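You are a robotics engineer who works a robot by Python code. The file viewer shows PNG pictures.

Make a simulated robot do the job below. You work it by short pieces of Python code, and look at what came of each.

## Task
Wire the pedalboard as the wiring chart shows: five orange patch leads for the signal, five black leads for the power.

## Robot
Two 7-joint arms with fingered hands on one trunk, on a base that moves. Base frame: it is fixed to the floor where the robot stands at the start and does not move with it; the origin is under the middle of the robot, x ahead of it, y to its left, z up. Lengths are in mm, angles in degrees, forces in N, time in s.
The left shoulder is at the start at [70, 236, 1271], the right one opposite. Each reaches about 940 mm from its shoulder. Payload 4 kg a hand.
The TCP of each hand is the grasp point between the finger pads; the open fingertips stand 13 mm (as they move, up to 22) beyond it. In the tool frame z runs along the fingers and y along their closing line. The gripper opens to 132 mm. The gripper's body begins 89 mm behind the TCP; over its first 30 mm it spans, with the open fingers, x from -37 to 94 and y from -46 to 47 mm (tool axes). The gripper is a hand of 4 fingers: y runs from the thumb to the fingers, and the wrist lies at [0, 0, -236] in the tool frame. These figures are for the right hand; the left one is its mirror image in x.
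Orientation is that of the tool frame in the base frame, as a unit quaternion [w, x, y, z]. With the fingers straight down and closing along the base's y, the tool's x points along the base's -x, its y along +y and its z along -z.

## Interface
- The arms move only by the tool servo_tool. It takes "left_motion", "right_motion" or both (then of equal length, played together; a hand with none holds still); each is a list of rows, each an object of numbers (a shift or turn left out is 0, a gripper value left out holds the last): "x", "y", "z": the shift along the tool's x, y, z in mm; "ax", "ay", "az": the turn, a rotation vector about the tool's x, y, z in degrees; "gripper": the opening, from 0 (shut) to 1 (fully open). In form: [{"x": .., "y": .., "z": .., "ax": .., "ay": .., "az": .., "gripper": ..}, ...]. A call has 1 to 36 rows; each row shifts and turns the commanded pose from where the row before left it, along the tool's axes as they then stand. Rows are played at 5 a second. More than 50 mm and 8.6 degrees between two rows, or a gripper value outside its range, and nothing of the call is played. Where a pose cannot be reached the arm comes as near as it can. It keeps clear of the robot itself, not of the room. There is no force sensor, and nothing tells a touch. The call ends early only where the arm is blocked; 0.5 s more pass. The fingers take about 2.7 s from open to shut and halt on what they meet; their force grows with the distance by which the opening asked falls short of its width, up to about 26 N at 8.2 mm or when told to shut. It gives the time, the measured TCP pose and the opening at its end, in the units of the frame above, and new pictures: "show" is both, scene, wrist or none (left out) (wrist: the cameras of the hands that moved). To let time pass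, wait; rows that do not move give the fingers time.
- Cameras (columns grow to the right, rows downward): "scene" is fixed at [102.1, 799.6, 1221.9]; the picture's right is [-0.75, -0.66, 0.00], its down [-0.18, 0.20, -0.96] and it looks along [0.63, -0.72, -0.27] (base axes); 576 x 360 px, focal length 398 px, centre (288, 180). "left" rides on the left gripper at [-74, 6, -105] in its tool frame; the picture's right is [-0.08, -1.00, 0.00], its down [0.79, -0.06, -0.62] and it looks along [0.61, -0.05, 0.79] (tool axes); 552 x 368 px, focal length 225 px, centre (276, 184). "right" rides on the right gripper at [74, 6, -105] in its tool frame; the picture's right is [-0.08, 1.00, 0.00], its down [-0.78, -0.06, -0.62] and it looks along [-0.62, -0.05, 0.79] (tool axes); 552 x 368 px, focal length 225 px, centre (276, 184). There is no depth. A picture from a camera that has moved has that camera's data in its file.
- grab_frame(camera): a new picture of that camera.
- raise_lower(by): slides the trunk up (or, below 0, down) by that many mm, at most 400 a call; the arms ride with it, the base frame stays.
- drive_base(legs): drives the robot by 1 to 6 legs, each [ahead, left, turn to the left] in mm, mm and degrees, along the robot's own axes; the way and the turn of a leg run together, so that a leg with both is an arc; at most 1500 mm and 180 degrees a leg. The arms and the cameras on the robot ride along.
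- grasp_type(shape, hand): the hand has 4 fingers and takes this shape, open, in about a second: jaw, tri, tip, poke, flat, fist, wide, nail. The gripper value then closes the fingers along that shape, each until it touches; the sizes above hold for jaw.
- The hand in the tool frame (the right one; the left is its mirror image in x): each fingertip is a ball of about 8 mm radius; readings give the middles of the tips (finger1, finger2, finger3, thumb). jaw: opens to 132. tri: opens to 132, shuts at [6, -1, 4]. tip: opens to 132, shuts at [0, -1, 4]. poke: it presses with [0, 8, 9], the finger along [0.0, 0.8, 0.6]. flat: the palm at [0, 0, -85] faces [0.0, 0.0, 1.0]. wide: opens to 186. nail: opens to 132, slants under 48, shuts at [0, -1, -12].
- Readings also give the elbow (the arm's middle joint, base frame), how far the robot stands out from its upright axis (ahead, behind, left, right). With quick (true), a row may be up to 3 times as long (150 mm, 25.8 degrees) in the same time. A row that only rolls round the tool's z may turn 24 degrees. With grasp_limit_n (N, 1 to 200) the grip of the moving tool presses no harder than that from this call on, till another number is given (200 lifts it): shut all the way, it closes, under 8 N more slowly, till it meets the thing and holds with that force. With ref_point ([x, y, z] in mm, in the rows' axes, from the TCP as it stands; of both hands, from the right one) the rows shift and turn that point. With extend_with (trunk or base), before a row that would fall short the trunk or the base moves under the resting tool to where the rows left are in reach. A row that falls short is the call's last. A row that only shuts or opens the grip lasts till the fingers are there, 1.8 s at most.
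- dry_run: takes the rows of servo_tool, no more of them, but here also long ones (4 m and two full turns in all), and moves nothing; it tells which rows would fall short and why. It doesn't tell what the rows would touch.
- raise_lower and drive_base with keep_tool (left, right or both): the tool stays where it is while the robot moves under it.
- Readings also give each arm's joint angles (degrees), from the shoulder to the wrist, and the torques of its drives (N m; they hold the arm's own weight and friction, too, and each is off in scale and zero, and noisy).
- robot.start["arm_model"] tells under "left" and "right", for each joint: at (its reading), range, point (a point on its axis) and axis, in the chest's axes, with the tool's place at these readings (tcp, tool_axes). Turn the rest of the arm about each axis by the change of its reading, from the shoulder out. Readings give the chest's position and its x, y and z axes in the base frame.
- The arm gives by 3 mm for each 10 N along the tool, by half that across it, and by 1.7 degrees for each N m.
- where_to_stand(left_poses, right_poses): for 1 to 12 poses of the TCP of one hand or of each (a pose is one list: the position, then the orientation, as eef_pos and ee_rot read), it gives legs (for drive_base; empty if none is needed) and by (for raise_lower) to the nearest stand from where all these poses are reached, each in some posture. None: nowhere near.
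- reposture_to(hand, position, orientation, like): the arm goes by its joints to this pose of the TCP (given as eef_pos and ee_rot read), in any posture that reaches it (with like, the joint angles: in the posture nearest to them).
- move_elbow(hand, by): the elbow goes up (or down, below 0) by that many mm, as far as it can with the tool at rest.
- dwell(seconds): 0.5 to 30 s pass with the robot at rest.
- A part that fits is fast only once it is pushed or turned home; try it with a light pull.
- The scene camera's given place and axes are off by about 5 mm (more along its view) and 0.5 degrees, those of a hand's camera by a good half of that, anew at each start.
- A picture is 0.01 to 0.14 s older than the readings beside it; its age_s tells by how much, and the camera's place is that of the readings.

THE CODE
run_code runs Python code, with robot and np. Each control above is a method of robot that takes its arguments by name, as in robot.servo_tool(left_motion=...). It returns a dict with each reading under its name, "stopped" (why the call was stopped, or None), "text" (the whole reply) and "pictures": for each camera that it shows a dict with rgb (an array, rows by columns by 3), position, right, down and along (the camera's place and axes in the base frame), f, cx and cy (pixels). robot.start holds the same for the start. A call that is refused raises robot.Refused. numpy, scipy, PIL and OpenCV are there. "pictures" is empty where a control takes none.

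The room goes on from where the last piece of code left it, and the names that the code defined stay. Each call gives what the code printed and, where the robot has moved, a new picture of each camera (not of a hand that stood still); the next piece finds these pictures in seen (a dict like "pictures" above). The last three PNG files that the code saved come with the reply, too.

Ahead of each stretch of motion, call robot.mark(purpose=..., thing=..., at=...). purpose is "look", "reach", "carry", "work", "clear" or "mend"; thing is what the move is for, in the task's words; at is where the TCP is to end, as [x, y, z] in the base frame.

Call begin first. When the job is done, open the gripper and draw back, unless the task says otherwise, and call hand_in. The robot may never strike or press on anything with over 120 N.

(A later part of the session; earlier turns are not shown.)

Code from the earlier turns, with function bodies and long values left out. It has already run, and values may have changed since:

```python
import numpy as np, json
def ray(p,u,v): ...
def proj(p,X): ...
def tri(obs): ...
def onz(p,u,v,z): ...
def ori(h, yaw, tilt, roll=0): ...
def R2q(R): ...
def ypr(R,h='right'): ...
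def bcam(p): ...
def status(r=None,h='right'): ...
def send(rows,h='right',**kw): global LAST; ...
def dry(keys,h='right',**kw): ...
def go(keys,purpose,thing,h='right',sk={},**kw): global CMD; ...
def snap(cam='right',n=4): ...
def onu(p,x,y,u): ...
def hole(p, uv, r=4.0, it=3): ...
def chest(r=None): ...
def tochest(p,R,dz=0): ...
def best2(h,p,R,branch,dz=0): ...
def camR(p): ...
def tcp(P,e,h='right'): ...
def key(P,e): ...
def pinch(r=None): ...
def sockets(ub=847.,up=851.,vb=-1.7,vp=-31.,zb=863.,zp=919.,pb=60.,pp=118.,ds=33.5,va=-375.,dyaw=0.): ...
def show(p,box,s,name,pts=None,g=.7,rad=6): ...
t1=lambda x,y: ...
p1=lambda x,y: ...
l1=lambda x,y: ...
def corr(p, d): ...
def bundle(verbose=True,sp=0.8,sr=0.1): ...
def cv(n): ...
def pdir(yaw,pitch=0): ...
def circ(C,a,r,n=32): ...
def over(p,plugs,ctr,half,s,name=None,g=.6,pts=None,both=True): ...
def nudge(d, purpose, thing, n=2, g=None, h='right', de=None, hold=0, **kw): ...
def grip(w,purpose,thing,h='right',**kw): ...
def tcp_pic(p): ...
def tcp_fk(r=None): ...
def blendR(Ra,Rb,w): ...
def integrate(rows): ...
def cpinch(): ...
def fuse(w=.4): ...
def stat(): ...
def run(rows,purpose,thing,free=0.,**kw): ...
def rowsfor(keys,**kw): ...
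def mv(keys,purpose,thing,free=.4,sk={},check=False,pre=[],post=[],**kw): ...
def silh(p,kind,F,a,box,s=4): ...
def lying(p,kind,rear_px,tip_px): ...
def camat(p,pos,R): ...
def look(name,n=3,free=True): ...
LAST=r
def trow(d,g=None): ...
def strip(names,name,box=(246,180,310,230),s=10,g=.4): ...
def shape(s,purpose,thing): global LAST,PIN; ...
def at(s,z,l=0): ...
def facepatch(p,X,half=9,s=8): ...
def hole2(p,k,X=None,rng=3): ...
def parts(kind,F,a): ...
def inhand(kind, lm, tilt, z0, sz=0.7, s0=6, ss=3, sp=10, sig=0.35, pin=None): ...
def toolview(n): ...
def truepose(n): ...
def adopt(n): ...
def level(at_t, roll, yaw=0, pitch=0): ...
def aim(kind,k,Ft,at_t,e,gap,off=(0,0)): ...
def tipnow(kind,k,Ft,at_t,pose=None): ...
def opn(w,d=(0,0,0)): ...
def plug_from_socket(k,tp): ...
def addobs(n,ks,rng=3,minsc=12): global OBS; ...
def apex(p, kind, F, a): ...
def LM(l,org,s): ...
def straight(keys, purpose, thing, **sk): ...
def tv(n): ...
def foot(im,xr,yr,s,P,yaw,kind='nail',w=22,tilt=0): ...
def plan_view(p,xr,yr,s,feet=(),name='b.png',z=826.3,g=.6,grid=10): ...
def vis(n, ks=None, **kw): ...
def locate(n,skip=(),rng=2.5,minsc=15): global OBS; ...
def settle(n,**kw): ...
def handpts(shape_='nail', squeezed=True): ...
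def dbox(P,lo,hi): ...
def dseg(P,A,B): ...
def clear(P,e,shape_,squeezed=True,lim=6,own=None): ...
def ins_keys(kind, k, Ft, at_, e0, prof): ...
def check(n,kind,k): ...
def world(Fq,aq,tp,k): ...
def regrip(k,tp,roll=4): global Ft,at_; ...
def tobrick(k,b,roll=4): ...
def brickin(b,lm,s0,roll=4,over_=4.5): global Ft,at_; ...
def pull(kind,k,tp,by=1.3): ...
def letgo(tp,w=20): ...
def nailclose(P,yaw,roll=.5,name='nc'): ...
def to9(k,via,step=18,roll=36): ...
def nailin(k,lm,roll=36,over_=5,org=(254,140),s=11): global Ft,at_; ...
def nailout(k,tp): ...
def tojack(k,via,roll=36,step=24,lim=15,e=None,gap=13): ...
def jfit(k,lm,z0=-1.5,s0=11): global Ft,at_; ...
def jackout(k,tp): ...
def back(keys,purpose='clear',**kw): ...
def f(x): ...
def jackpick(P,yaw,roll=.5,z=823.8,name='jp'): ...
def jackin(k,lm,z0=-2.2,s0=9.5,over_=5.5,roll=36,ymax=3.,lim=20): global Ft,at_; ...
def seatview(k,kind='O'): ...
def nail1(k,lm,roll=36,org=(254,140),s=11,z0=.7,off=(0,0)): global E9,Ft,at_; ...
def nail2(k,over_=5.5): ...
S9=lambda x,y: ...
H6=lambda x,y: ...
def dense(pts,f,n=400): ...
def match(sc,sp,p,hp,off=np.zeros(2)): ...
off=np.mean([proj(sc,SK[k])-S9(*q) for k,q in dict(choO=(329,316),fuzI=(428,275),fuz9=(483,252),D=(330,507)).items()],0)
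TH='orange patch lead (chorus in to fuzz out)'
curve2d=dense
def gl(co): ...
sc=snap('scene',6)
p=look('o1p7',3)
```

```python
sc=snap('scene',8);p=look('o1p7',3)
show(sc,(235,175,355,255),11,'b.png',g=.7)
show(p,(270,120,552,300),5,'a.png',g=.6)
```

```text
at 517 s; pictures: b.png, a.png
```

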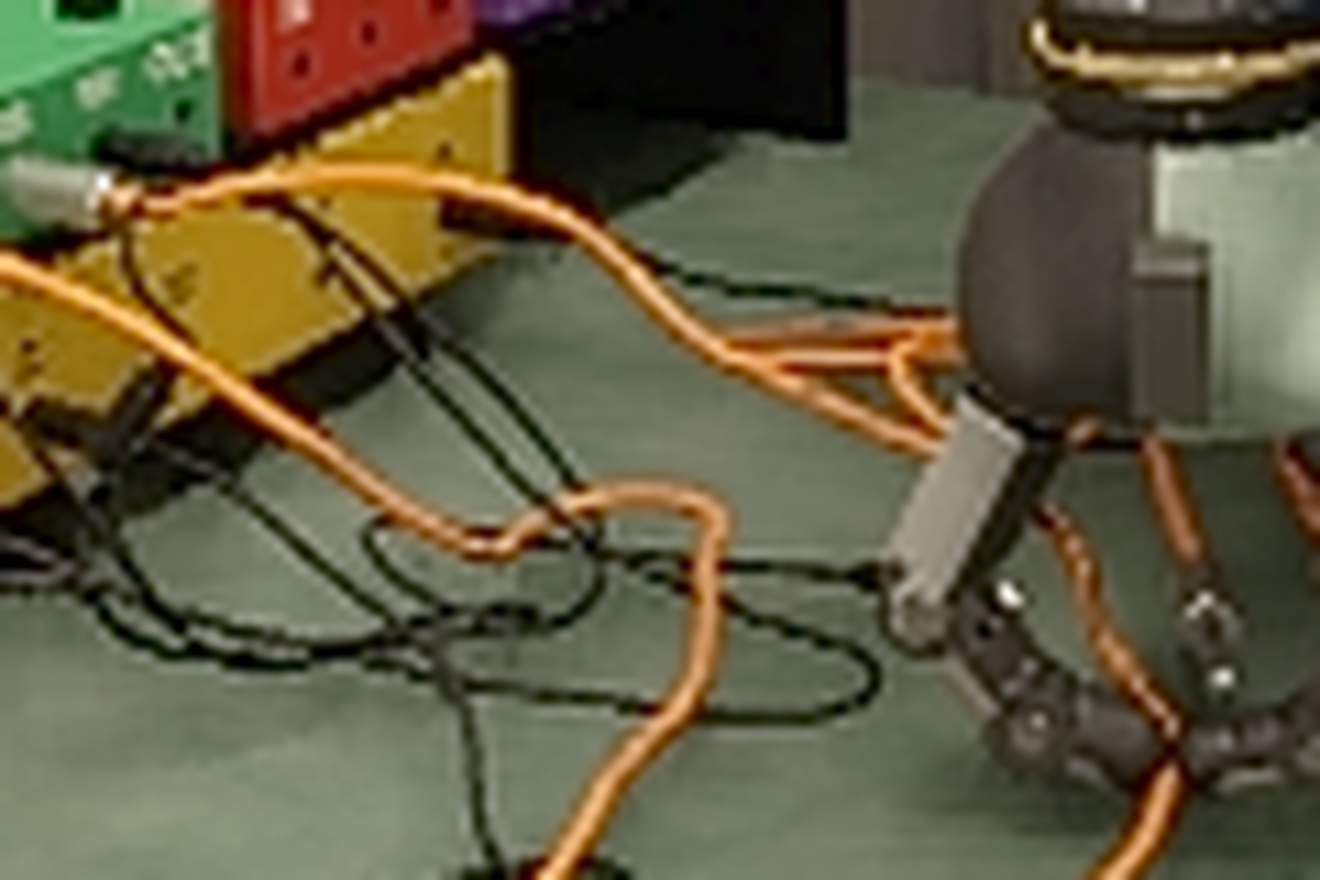

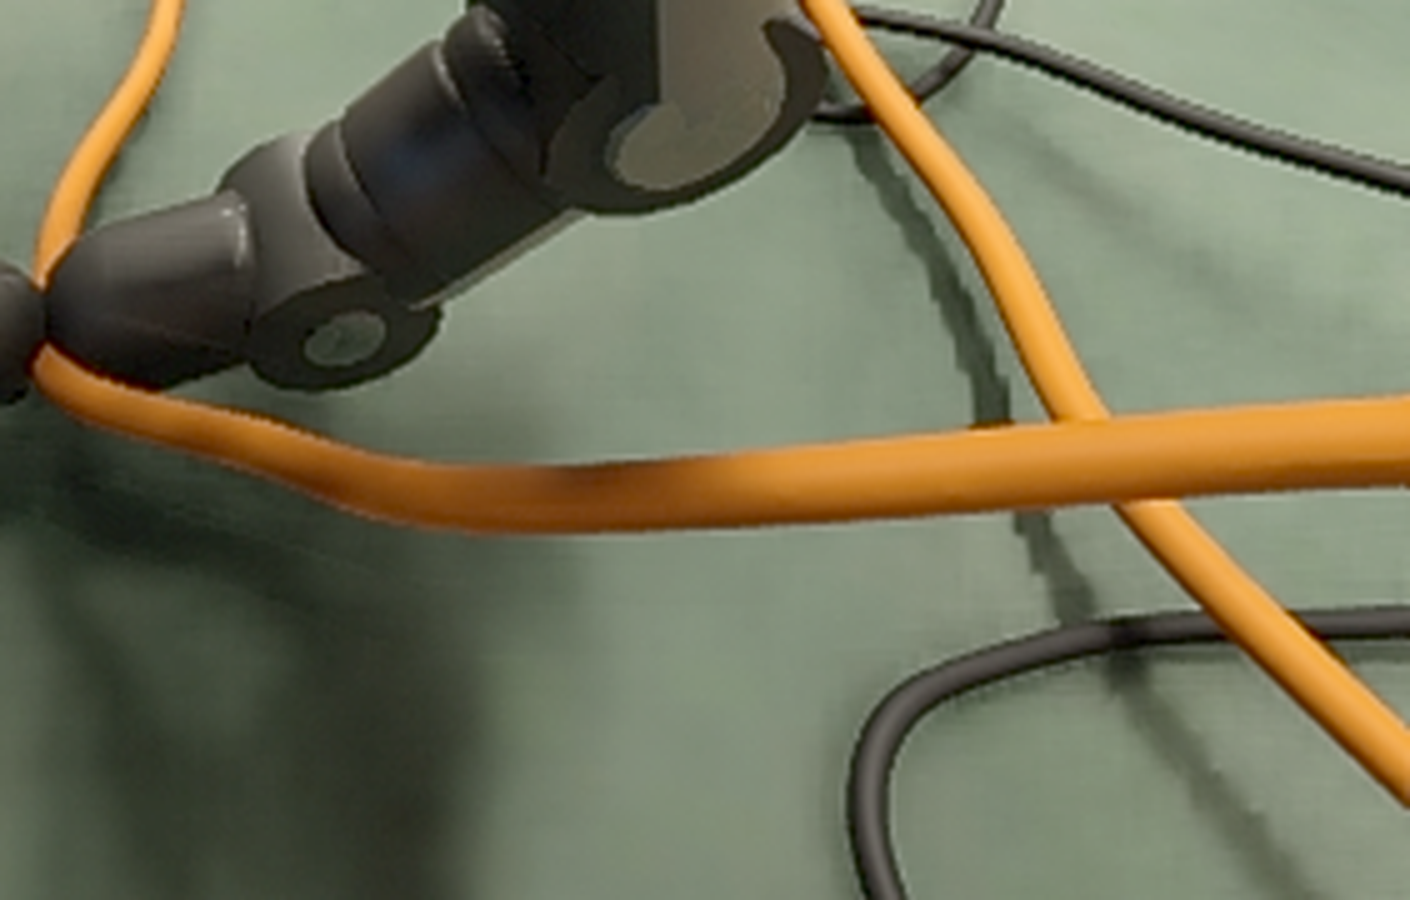

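```python
S11=lambda x,y:np.array([235+x/11,175+y/11])+off
pts=[(110,197),(165,203),(250,185),(340,174),(440,180),(520,202),(590,235),(650,295),(720,352),(820,395),(930,445),(1040,510),(1080,570),(1110,650),(1170,735)]
def onv(c,q,v):
    o,d=ray(c,*q);return o+d*(v-o[1])/d[1]
for vs in ([0,-3,-8,-12,-15,-18,-20,-22,-24,-26,-27,-28,-28,-26,-15],[0,-5,-15,-25,-32,-36,-38,-37,-35,-32,-30,-29,-28,-26,-15]):
    Xc=np.array([onv(sc,S11(*q),v) for q,v in zip(pts,vs)]);print(Xc.round(0).tolist(),np.linalg.norm(np.diff(Xc,axis=0),axis=1).sum(),np.linalg.norm(Xc[0]-Xc[-1]))
    print([tuple(((proj(p,x)-[270,120])*5).round(0)) for x in Xc[9:]])
```

```text
[[823.0, 0.0, 922.0], [810.0, -3.0, 922.0], [790.0, -8.0, 928.0], [768.0, -12.0, 933.0], [744.0, -15.0, 934.0], [725.0, -18.0, 931.0], [708.0, -20.0, 926.0], [695.0, -22.0, 914.0], [678.0, -24.0, 903.0], [655.0, -26.0, 897.0], [629.0, -27.0, 890.0], [604.0, -28.0, 880.0], [594.0, -28.0, 869.0], [586.0, -26.0, 853.0], [567.0, -15.0, 842.0]] 292.0535174926103 268.0699550969567
[(np.float64(1959.0), np.float64(115.0)), (np.float64(1154.0), np.float64(146.0)), (np.float64(567.0), np.float64(206.0)), (np.float64(371.0), np.float64(294.0)), (np.float64(236.0), np.float64(373.0)), (np.float64(59.0), np.float64(310.0))]
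[[823.0, 0.0, 922.0], [811.0, -5.0, 921.0], [794.0, -15.0, 925.0], [777.0, -25.0, 928.0], [754.0, -32.0, 928.0], [736.0, -36.0, 925.0], [719.0, -38.0, 919.0], [703.0, -37.0, 908.0], [684.0, -35.0, 899.0], [658.0, -32.0, 894.0], [630.0, -30.0, 889.0], [604.0, -29.0, 880.0], [594.0, -28.0, 869.0], [586.0, -26.0, 853.0], [567.0, -15.0, 842.0]] 293.947046441472 268.0699550969567
[(np.float64(2082.0), np.float64(269.0)), (np.float64(1186.0), np.float64(209.0)), (np.float64(573.0), np.float64(224.0)), (np.float64(371.0), np.float64(294.0)), (np.float64(236.0), np.float64(373.0)), (np.float64(59.0), np.float64(310.0))]
at 517 s; pictures: none, as the robot has not moved
```

```python
r=mv([((547,-2,830),(158,0,1.5))],'mend',TH,step=36,check=True)
show(snap('scene',4),(235,175,365,305),8,'b.png',g=.7)
p=look('o1p8',3);show(p,(0,0,552,368),2.4,'a.png',g=.6)
```

```text
t 519.1 | pinch [545.17  -2.98 831.75] meas-cmd [-1.94 -1.08  1.77] ypr [157.42   0.44   2.46] d [-0.58  0.44  0.96] w 0.0 | q [71, 41, -125, 112, -51, -28, -71] tq [13.83, 2.48, 4.1, 0.43, -0.16, -1.09, -0.33]
at 519 s; pictures: scene, right, b.png, a.png
```

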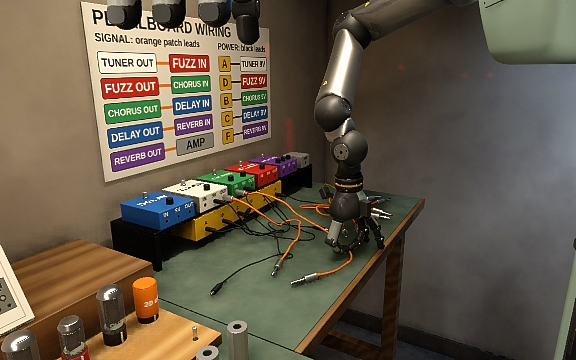

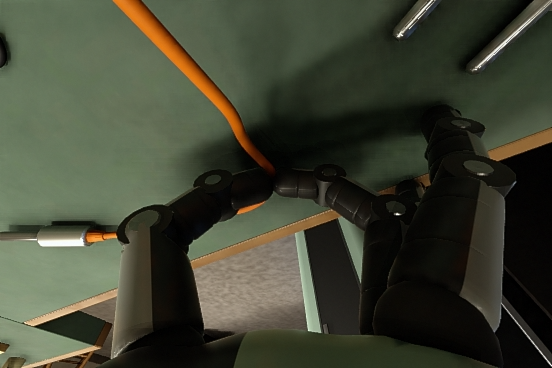

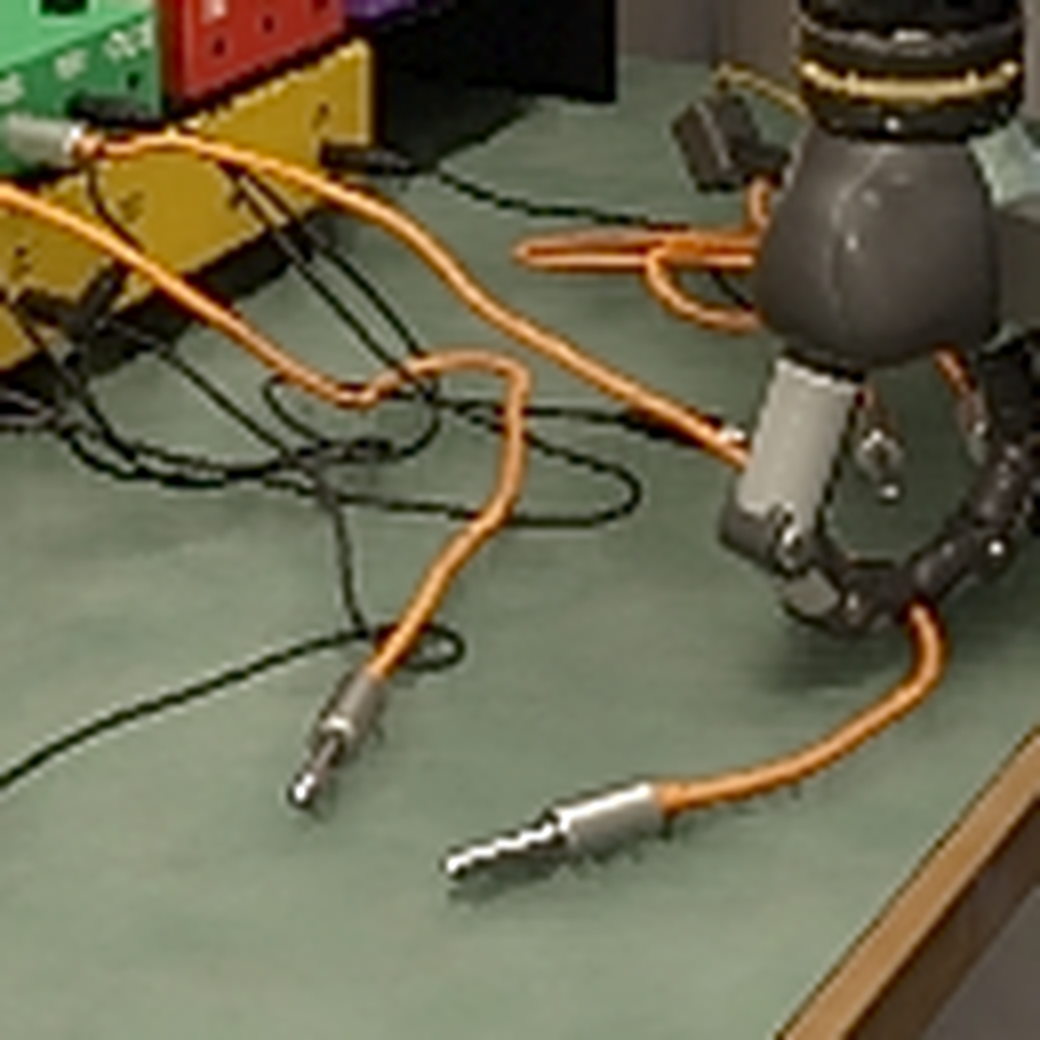

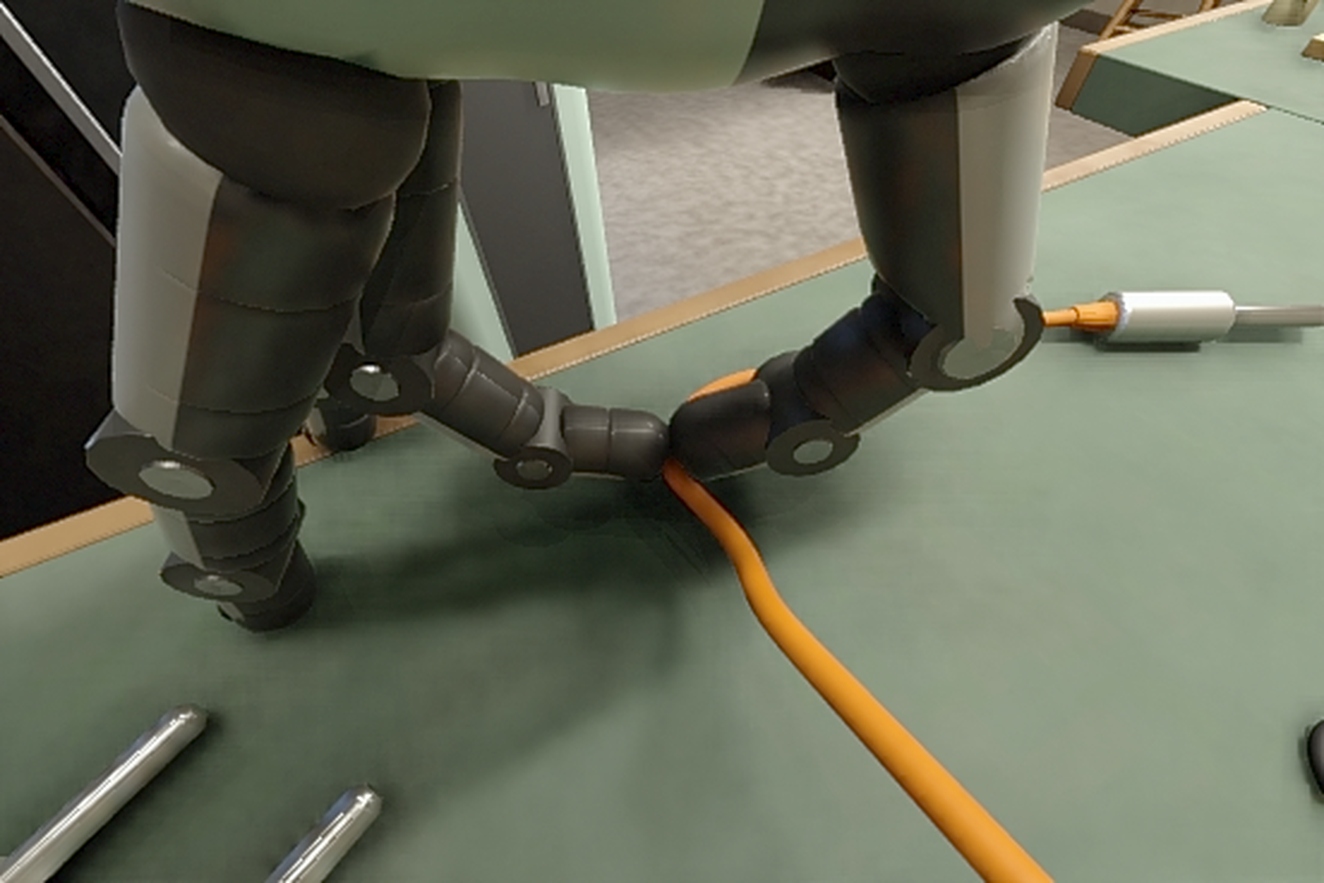

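```python
r=run([trow([0,0,2],16),trow([0,0,2])],'clear',TH,grasp_limit_n=200)
TH='black power lead (D to fuzz 9V)'
P0=cpinch()
r=mv([(P0+[0,-4,45],(158,0,1)),((610,-70,895),(165,0,1)),((660,-98,880),(168,0,1))],'reach',TH,step=28,g=24/132,check=True)
p=look('m2a',4);show(p,(0,0,552,368),2.4,'a.png',g=.6)
show(snap('scene',4),(195,150,365,305),6,'b.png',g=.7)
plan_view(tv('m2a'),(560,780),(-260,0),5,[((662,-95),168,'nail',24)],name='c.png')
```

```text
t 520.7 | pinch [547.04  -3.41 832.98] meas-cmd [ 1.09 -0.94 -1.85] ypr [157.98   0.12   1.16] d [ 0.35 -0.1  -0.86] w 17.8 | q [72, 42, -125, 113, -50, -29, -72] tq [13.08, 1.84, 5.33, 3.11, -0.19, 0.16, 0.07]
t 523.0 | pinch [661.82 -99.61 877.5 ] meas-cmd [ 1.88 -1.48 -2.52] ypr [168.2   -0.34  -0.  ] d [ 0.2  -0.34 -1.  ] w 23.2 | q [81, 60, -124, 107, -51, -16, -104] tq [13.1, 2.22, 6.55, 1.84, 0.01, -0.08, 0.07]
at 523 s; pictures: scene, right, a.png, b.png, c.png
```

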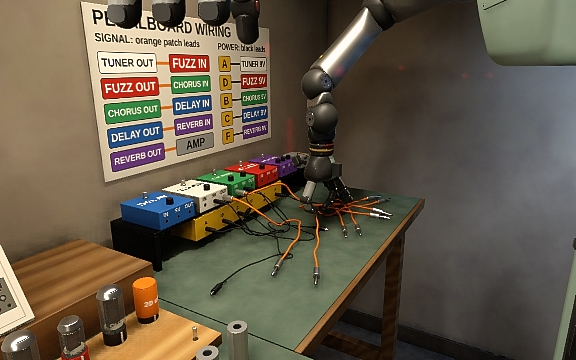

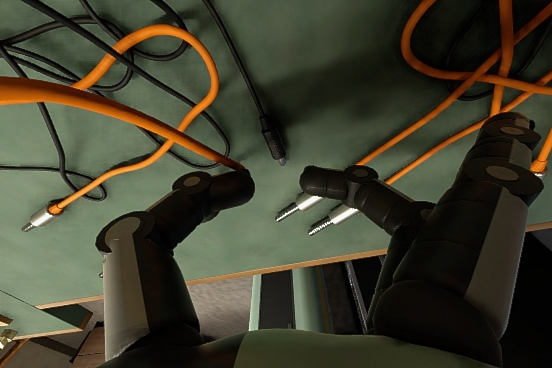

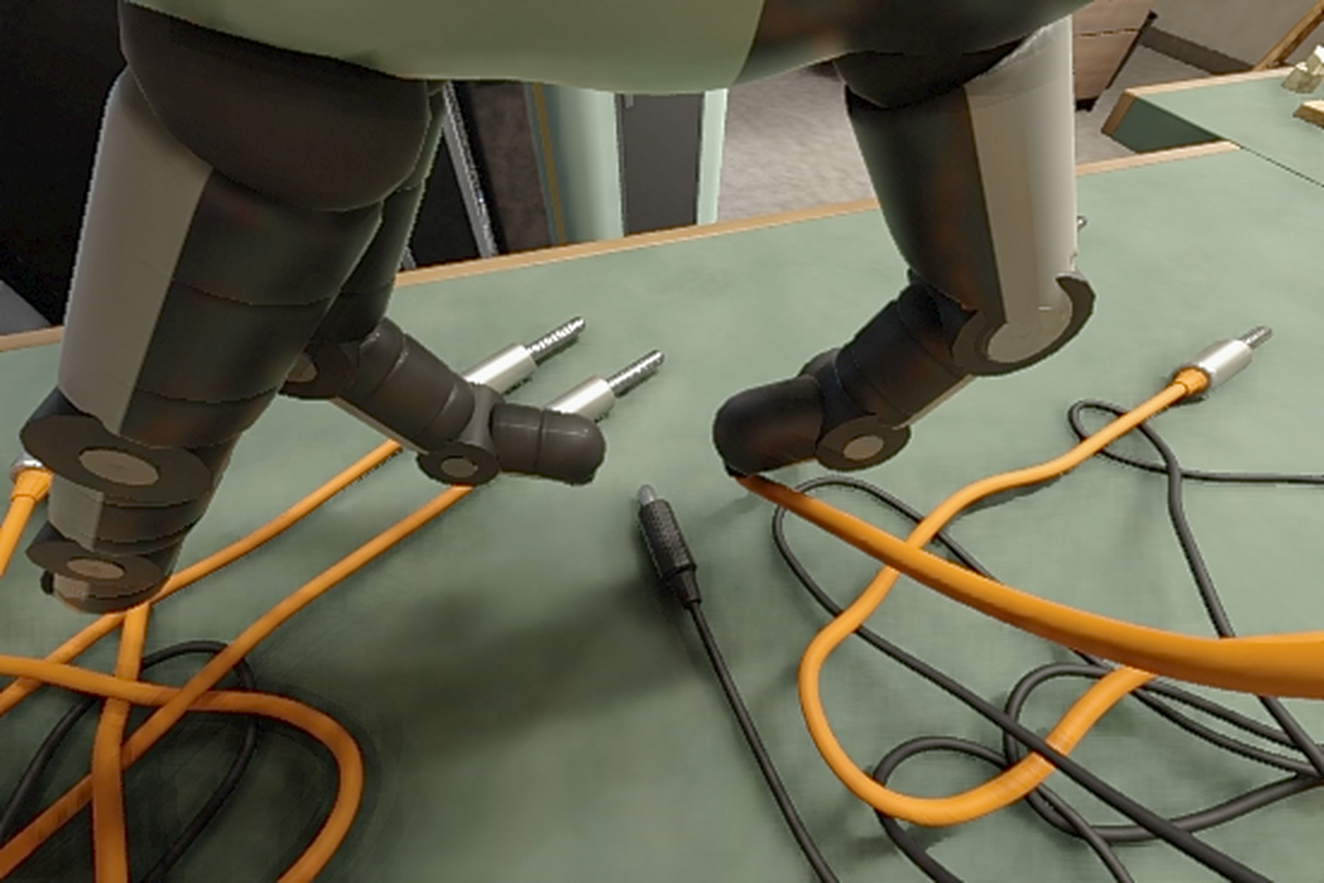

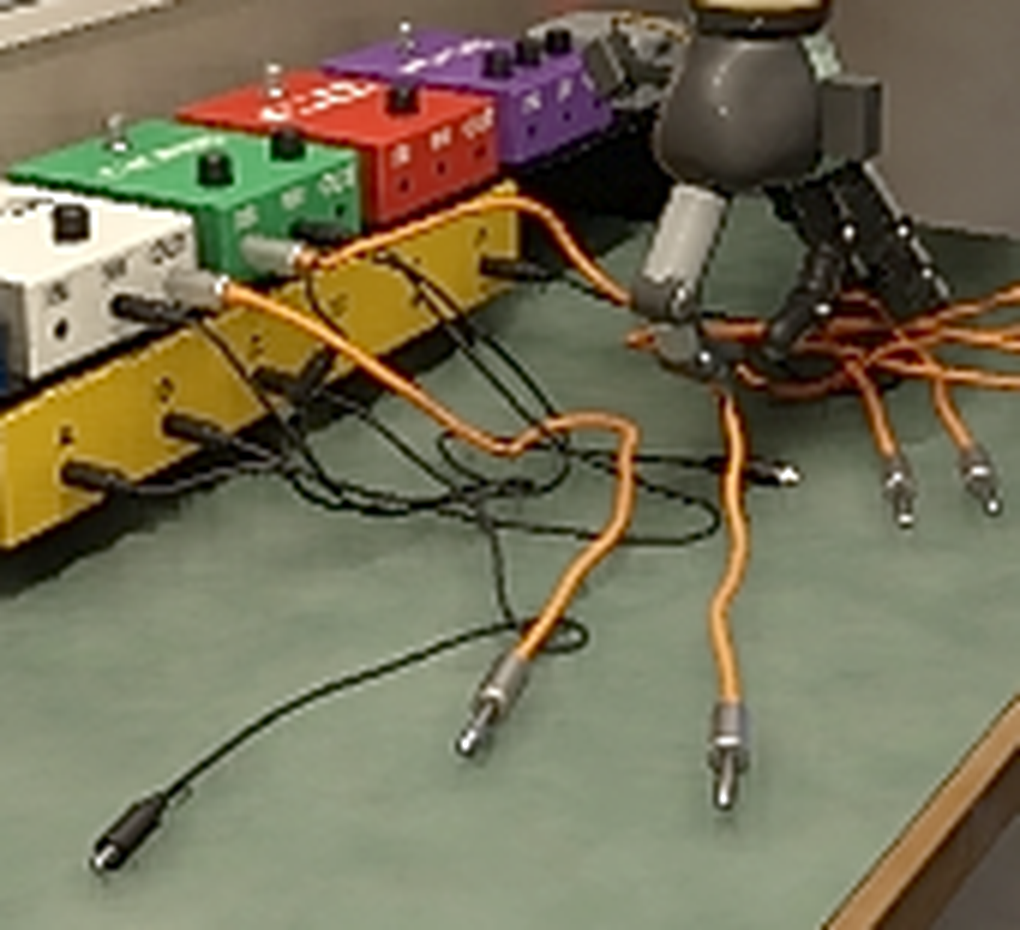

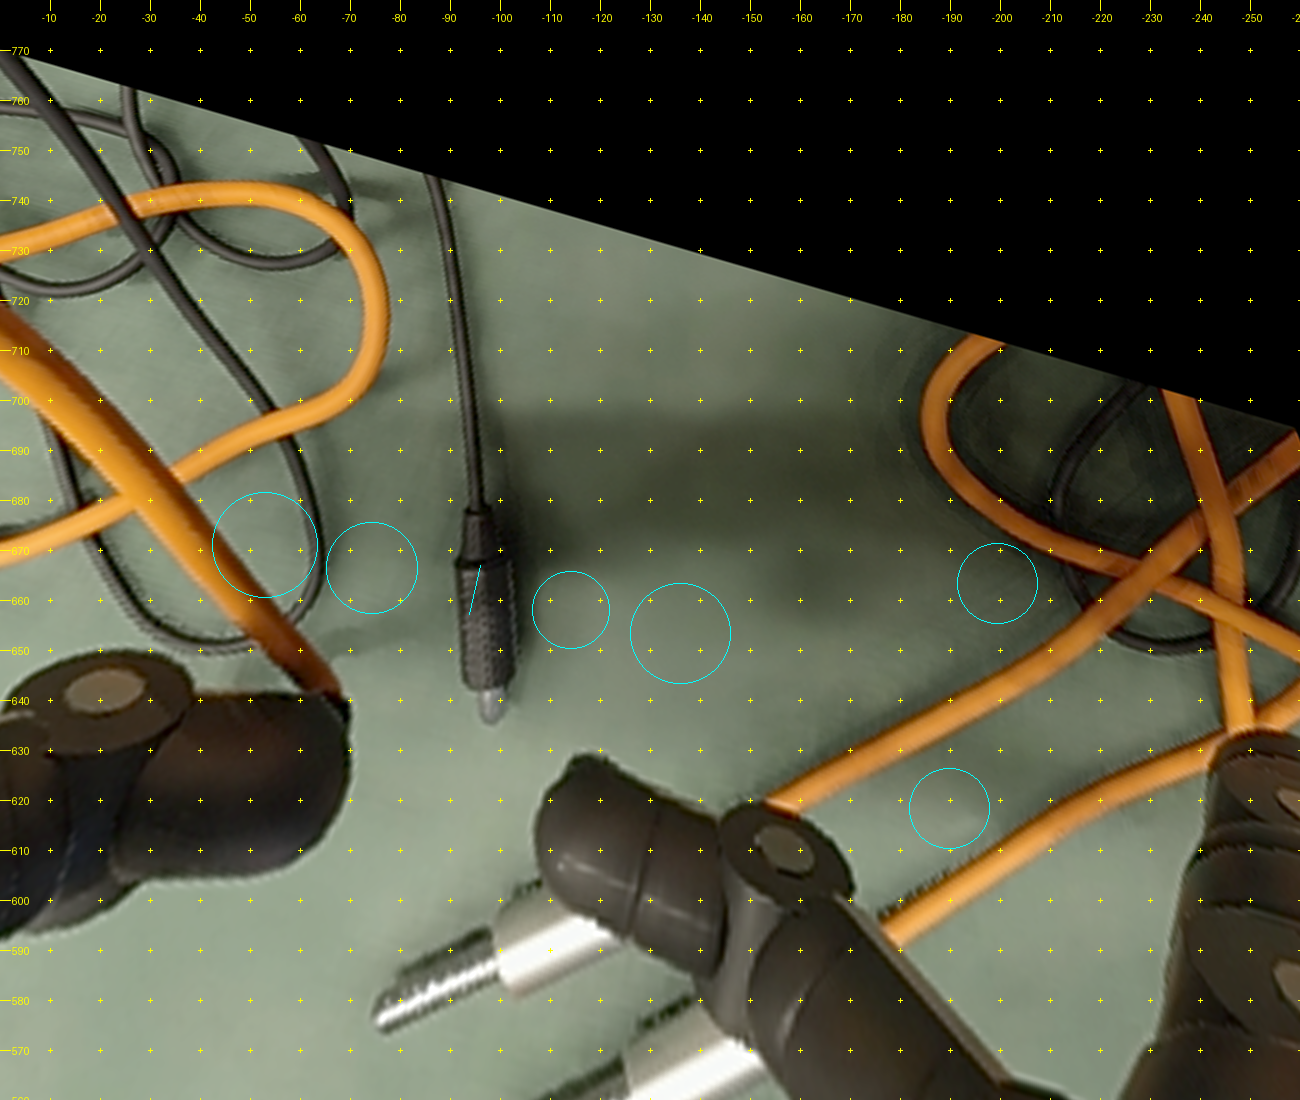

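```python
p=look('m2a',8)
show(p,(240,140,400,250),8,'a.png',g=.4)
show(snap('scene',10),(280,175,345,250),14,'b.png',g=.55)
print(LAST['right_fingertips'])
```

```text
[[22.4, 102.1, -12.6], [-0.1, 20.1, -10.5], [-22.6, 102.1, -10.7], [-0.3, -21.7, -11.9]]
at 523 s; pictures: a.png, b.png
```

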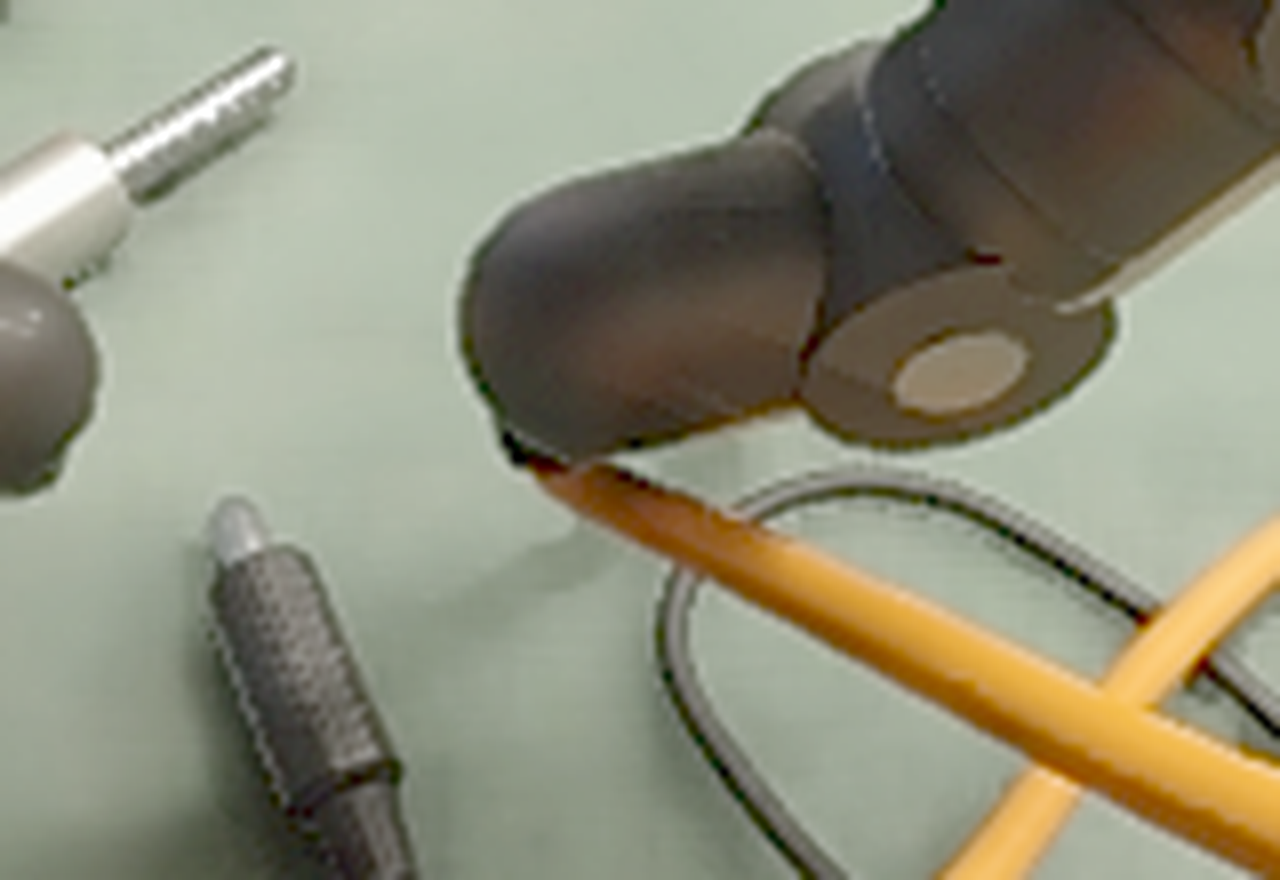

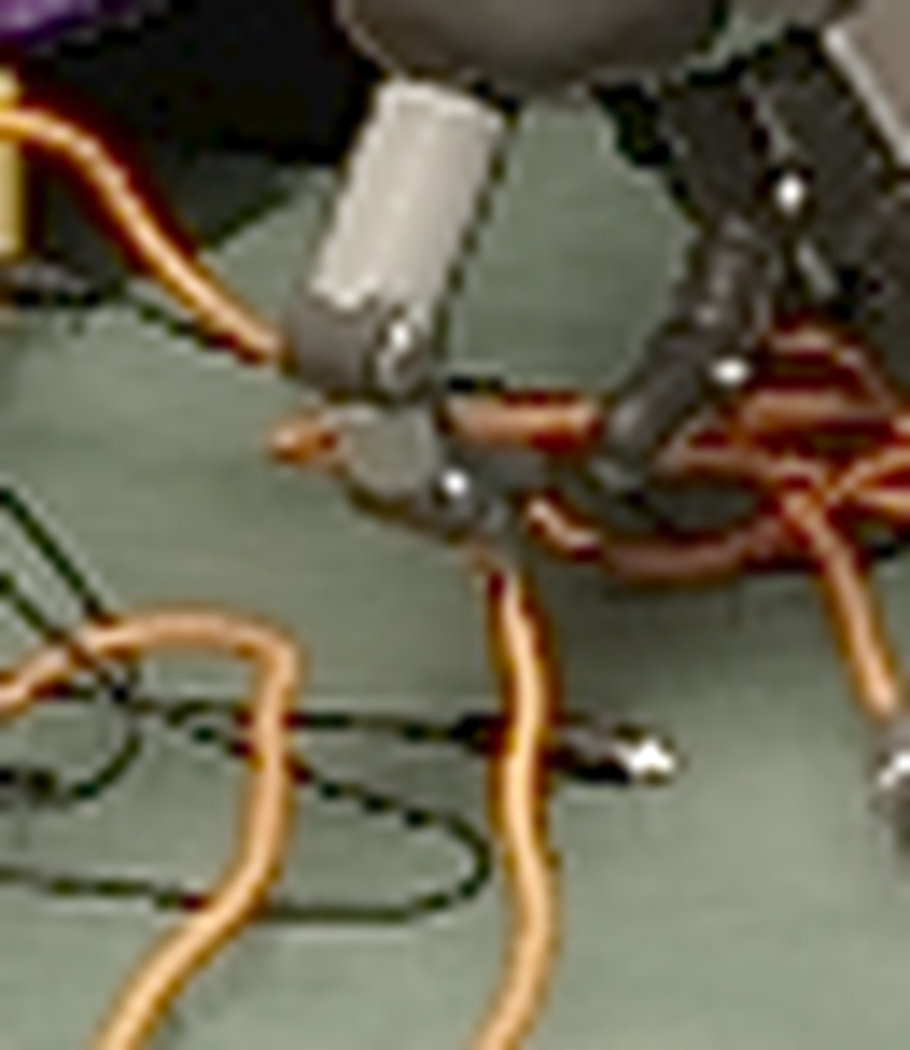

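```python
TH='orange patch lead (chorus in to fuzz out)'
r=mv([((632,-78,886),(166,0,1))],'mend',TH,n=3)
p=look('m2b',4);show(p,(0,0,552,368),2.4,'a.png',g=.6)
show(snap('scene',4),(195,150,365,305),6,'b.png',g=.7)
```

```text
t 524.0 | pinch [632.45 -75.86 883.79] meas-cmd [ 0.51  2.15 -2.22] ypr [166.25  -0.36   0.79] d [ 0.25 -0.36 -0.21] w 23.2 | q [80, 58, -123, 112, -54, -20, -96] tq [13.51, 1.67, 6.27, 1.94, -0.24, 0.1, 0.02]
at 524 s; pictures: scene, right, a.png, b.png
```

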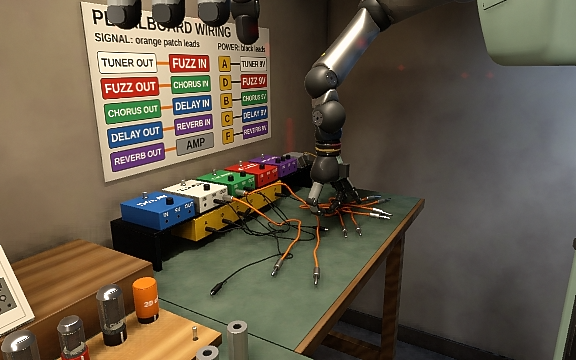

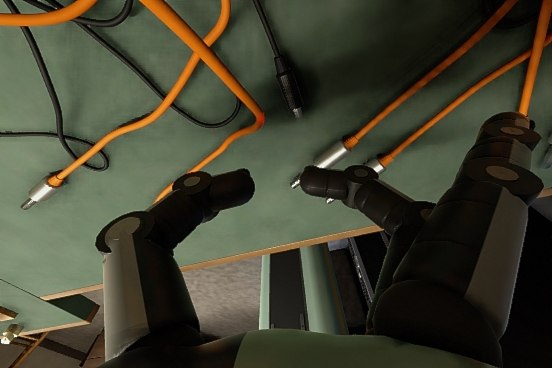

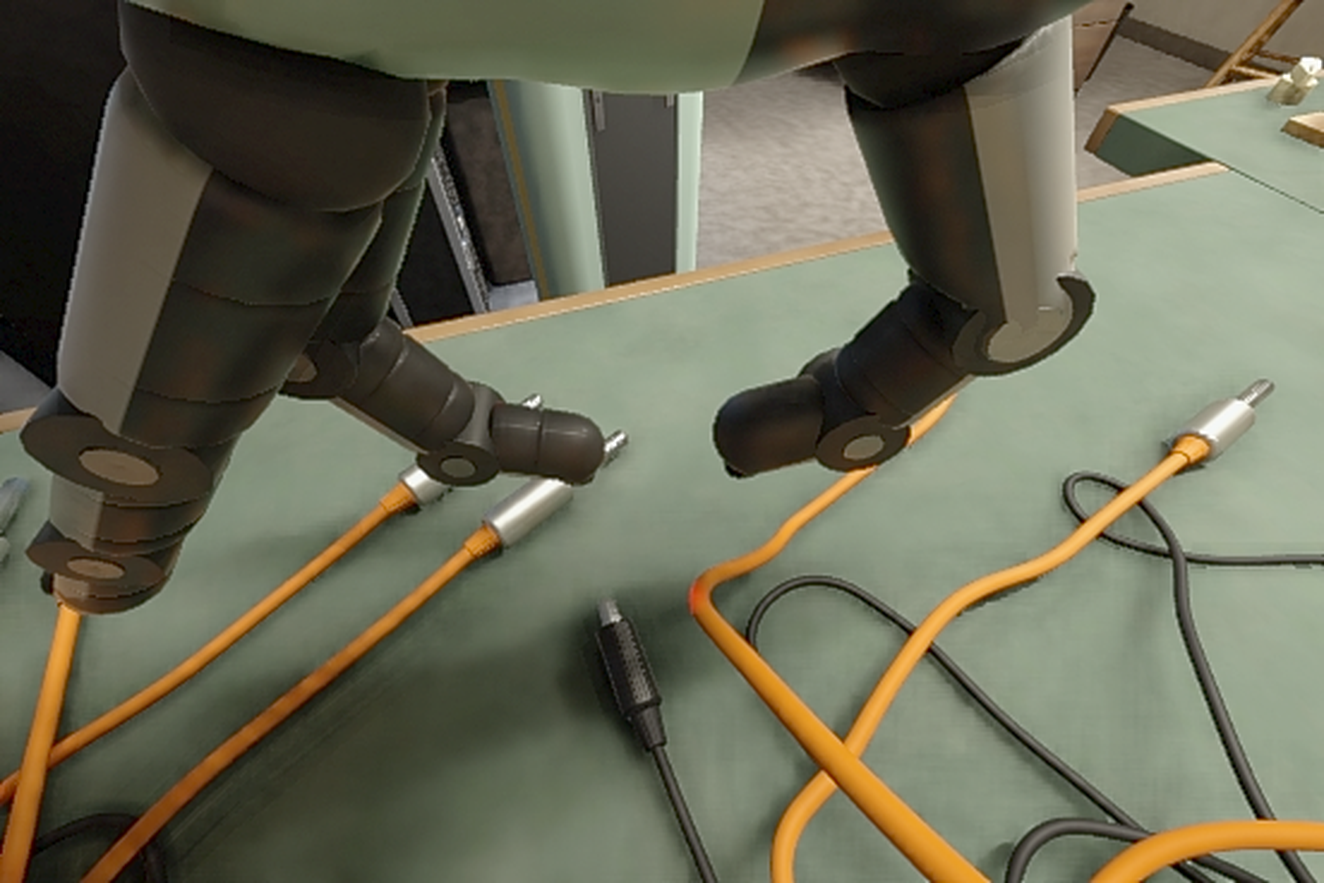

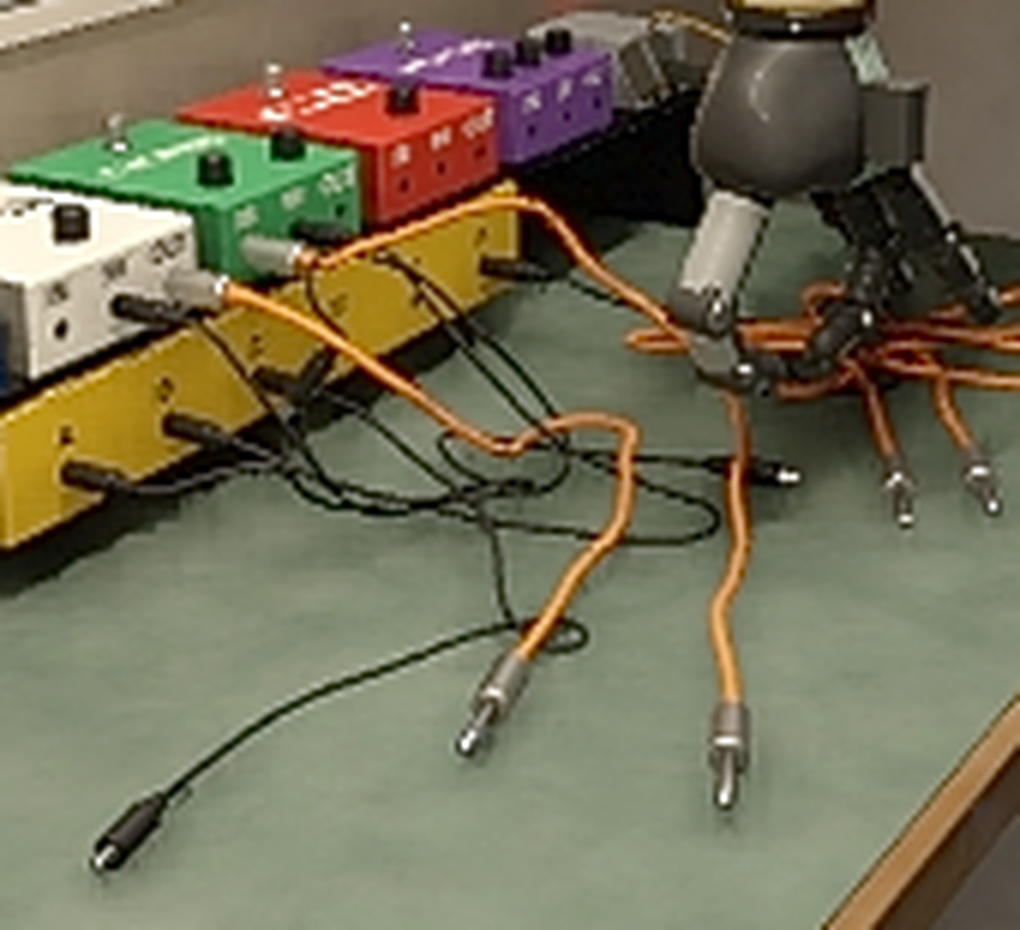

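```python
pb=cv('m2b');pa=cv('m2a');sc=snap('scene',8)
hb=[(985,883),(900,810),(830,748),(760,680),(715,632),(697,602),(706,578),(740,566),(775,548),(800,518),(840,488),(925,425),(945,402)]
hs=[(520,203),(560,225),(590,265),(640,305),(690,345),(722,375),(735,410),(741,440),(735,480),(741,530),(735,570),(720,605),(724,660),(731,705)]
S6=lambda x,y:np.array([195+x/6,150+y/6])+off
cs=curve2d(hs,S6,600)
for q in hb:
    o,d=ray(pb,q[0]/2.4,q[1]/2.4);t=np.linspace(60,260,800);Xs=o+t[:,None]*d;uv=proj(sc,Xs)
    dd=np.linalg.norm(uv[:,None]-cs[None],axis=-1).min(1);j=[i for i in range(1,799) if dd[i]<dd[i-1] and dd[i]<=dd[i+1] and dd[i]<1.5]
    j=[i for n_,i in enumerate(j) if n_==0 or i-j[n_-1]>12]
    print(q,[(Xs[i].round(0).tolist(),round(dd[i],1)) for i in j])
print(tri([(pb,697/2.4,602/2.4),(pa,728/2.4,468/2.4)]))
```

```text
(985, 883) [([714.0, -69.0, 909.0], np.float64(0.0))]
(900, 810) [([706.0, -72.0, 904.0], np.float64(0.1))]
(830, 748) [([697.0, -74.0, 897.0], np.float64(0.0))]
(760, 680) [([685.0, -78.0, 888.0], np.float64(0.0))]
(715, 632) [([672.0, -80.0, 879.0], np.float64(0.0)), ([656.0, -70.0, 824.0], np.float64(1.0)), ([654.0, -69.0, 817.0], np.float64(1.2)), ([650.0, -66.0, 800.0], np.float64(0.0))]
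(697, 602) [([662.0, -80.0, 868.0], np.float64(0.1))]
(706, 578) [([655.0, -75.0, 863.0], np.float64(0.7))]
(740, 566) [([661.0, -70.0, 878.0], np.float64(0.0)), ([648.0, -61.0, 846.0], np.float64(0.0))]
(775, 548) [([662.0, -64.0, 884.0], np.float64(0.0)), ([644.0, -47.0, 839.0], np.float64(0.2))]
(800, 518) [([659.0, -57.0, 887.0], np.float64(0.1)), ([639.0, -38.0, 844.0], np.float64(0.2))]
(840, 488) [([658.0, -49.0, 892.0], np.float64(0.0)), ([635.0, -23.0, 846.0], np.float64(1.5)), ([624.0, -11.0, 825.0], np.float64(0.0))]
(925, 425) [([655.0, -32.0, 902.0], np.float64(0.0)), ([611.0, 31.0, 827.0], np.float64(0.0)), ([608.0, 35.0, 822.0], np.float64(0.4))]
(945, 402) [([653.0, -27.0, 904.0], np.float64(0.0)), ([606.0, 41.0, 831.0], np.float64(0.1))]
(array([657.44, -78.65, 857.07]), [1.1, 1.1])
at 524 s; pictures: none, as the robot has not moved
```

```python
e=(166,-20,0);up=-ori('right',*e)[:,2];Pc=np.array([667,-80.2,874.])-3.5*up
r=mv([((652,-80,886),(166,-12,0)),(Pc,e)],'mend',TH,step=20,check=True,sk=dict(grasp_limit_n=7),post=[dict(gripper=0.),dict(x=0.)])
if r:
    print(r['right_fingertips'])
    p=look('o1q',3);show(p,(200,100,360,260),6,'a.png',g=.5)
```

```text
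t 527.8 | pinch [668.64 -81.4  872.84] meas-cmd [ 0.49 -0.85  2.12] ypr [166.27 -19.91  -0.36] d [ 0.27  0.09 -0.36] w 0.0 | q [76, 57, -124, 115, -47, -45, -95] tq [12.81, 2.93, 6.17, 2.29, 0.0, -0.35, 0.05]
[[23.0, 97.6, -8.1], [-0.2, 6.0, -10.2], [-22.3, 92.4, -3.5], [-0.4, -10.3, -10.8]]
at 528 s; pictures: scene, right, a.png
```

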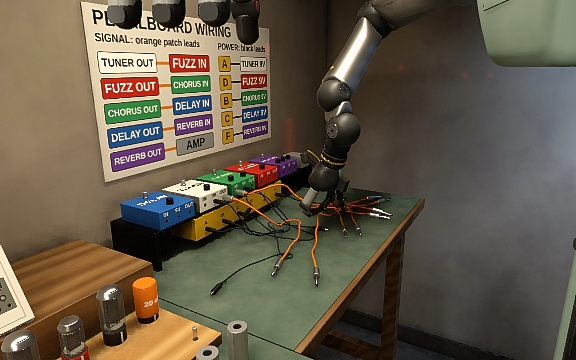

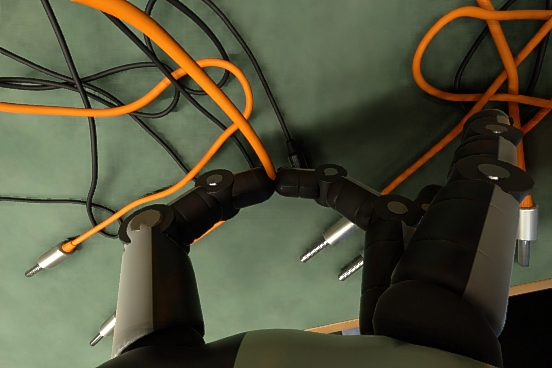

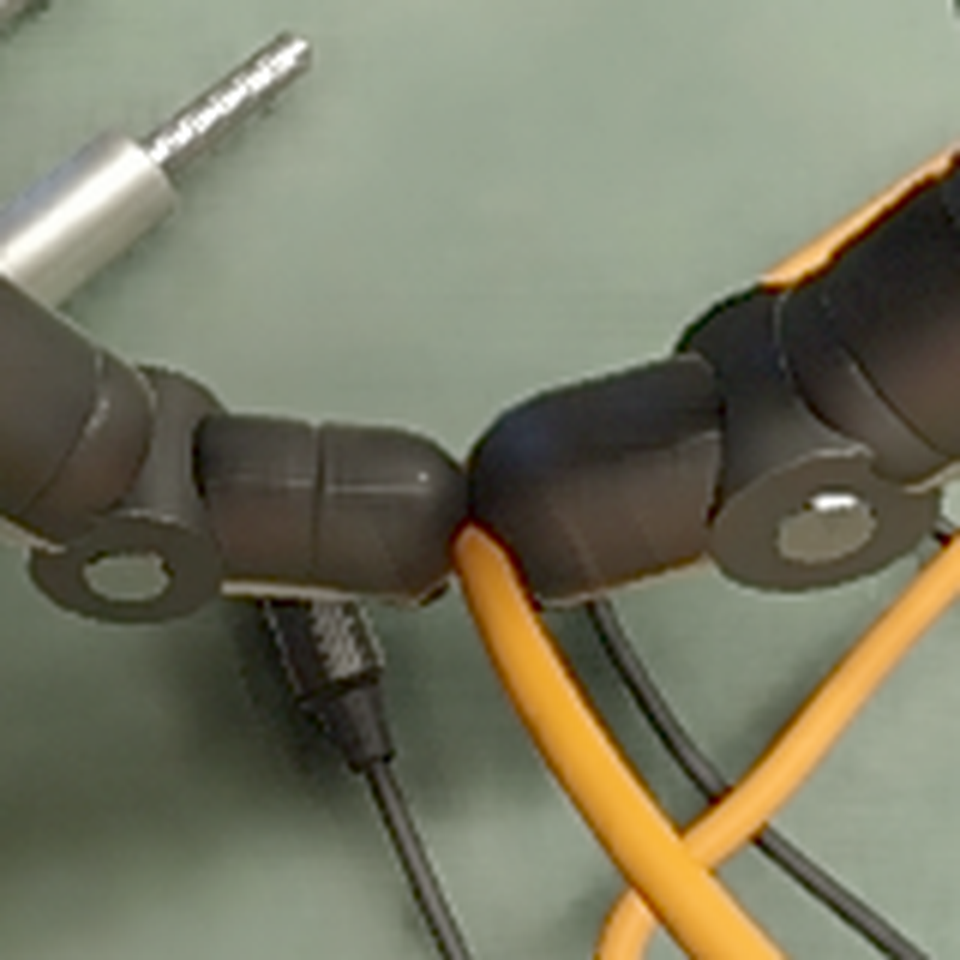

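```python
r=mv([((610,-30,862),(163,-14,3)),((556,-3,837),(160,-8,6))],'mend',TH,step=20,check=True)
show(snap('scene',4),(235,175,365,305),8,'b.png',g=.7)
r=run([trow([0,0,0],30),trow([0,2,2],60),trow([0,4,3],66),trow([0,4,12]),trow([0,2,22]),trow([0,0,14])],'clear',TH,grasp_limit_n=200,free=.4)
show(snap('scene',4),(235,175,365,305),8,'c.png',g=.7)
p=look('o1r',3);show(p,(0,0,552,368),2.4,'a.png',g=.6)
```

```text
t 530.3 | pinch [556.48  -3.11 836.38] meas-cmd [ 0.56 -0.11 -0.62] ypr [160.05  -8.4    5.8 ] d [ 0.05 -0.4  -0.2 ] w 0.0 | q [67, 37, -118, 112, -67, -37, -64] tq [13.39, 2.56, 5.23, 3.47, -0.22, 0.23, -0.01]
t 532.9 | pinch [555.58   6.95 887.08] meas-cmd [-0.56 -2.02 -2.68] ypr [160.05  -8.4    5.8 ] d [ 0.03 -0.24 -0.12] w 64.9 | q [75, 35, -119, 119, -72, -33, -54] tq [14.17, 0.91, 6.08, 3.11, -0.54, 0.05, -0.05]
at 533 s; pictures: scene, right, b.png, c.png, a.png
```

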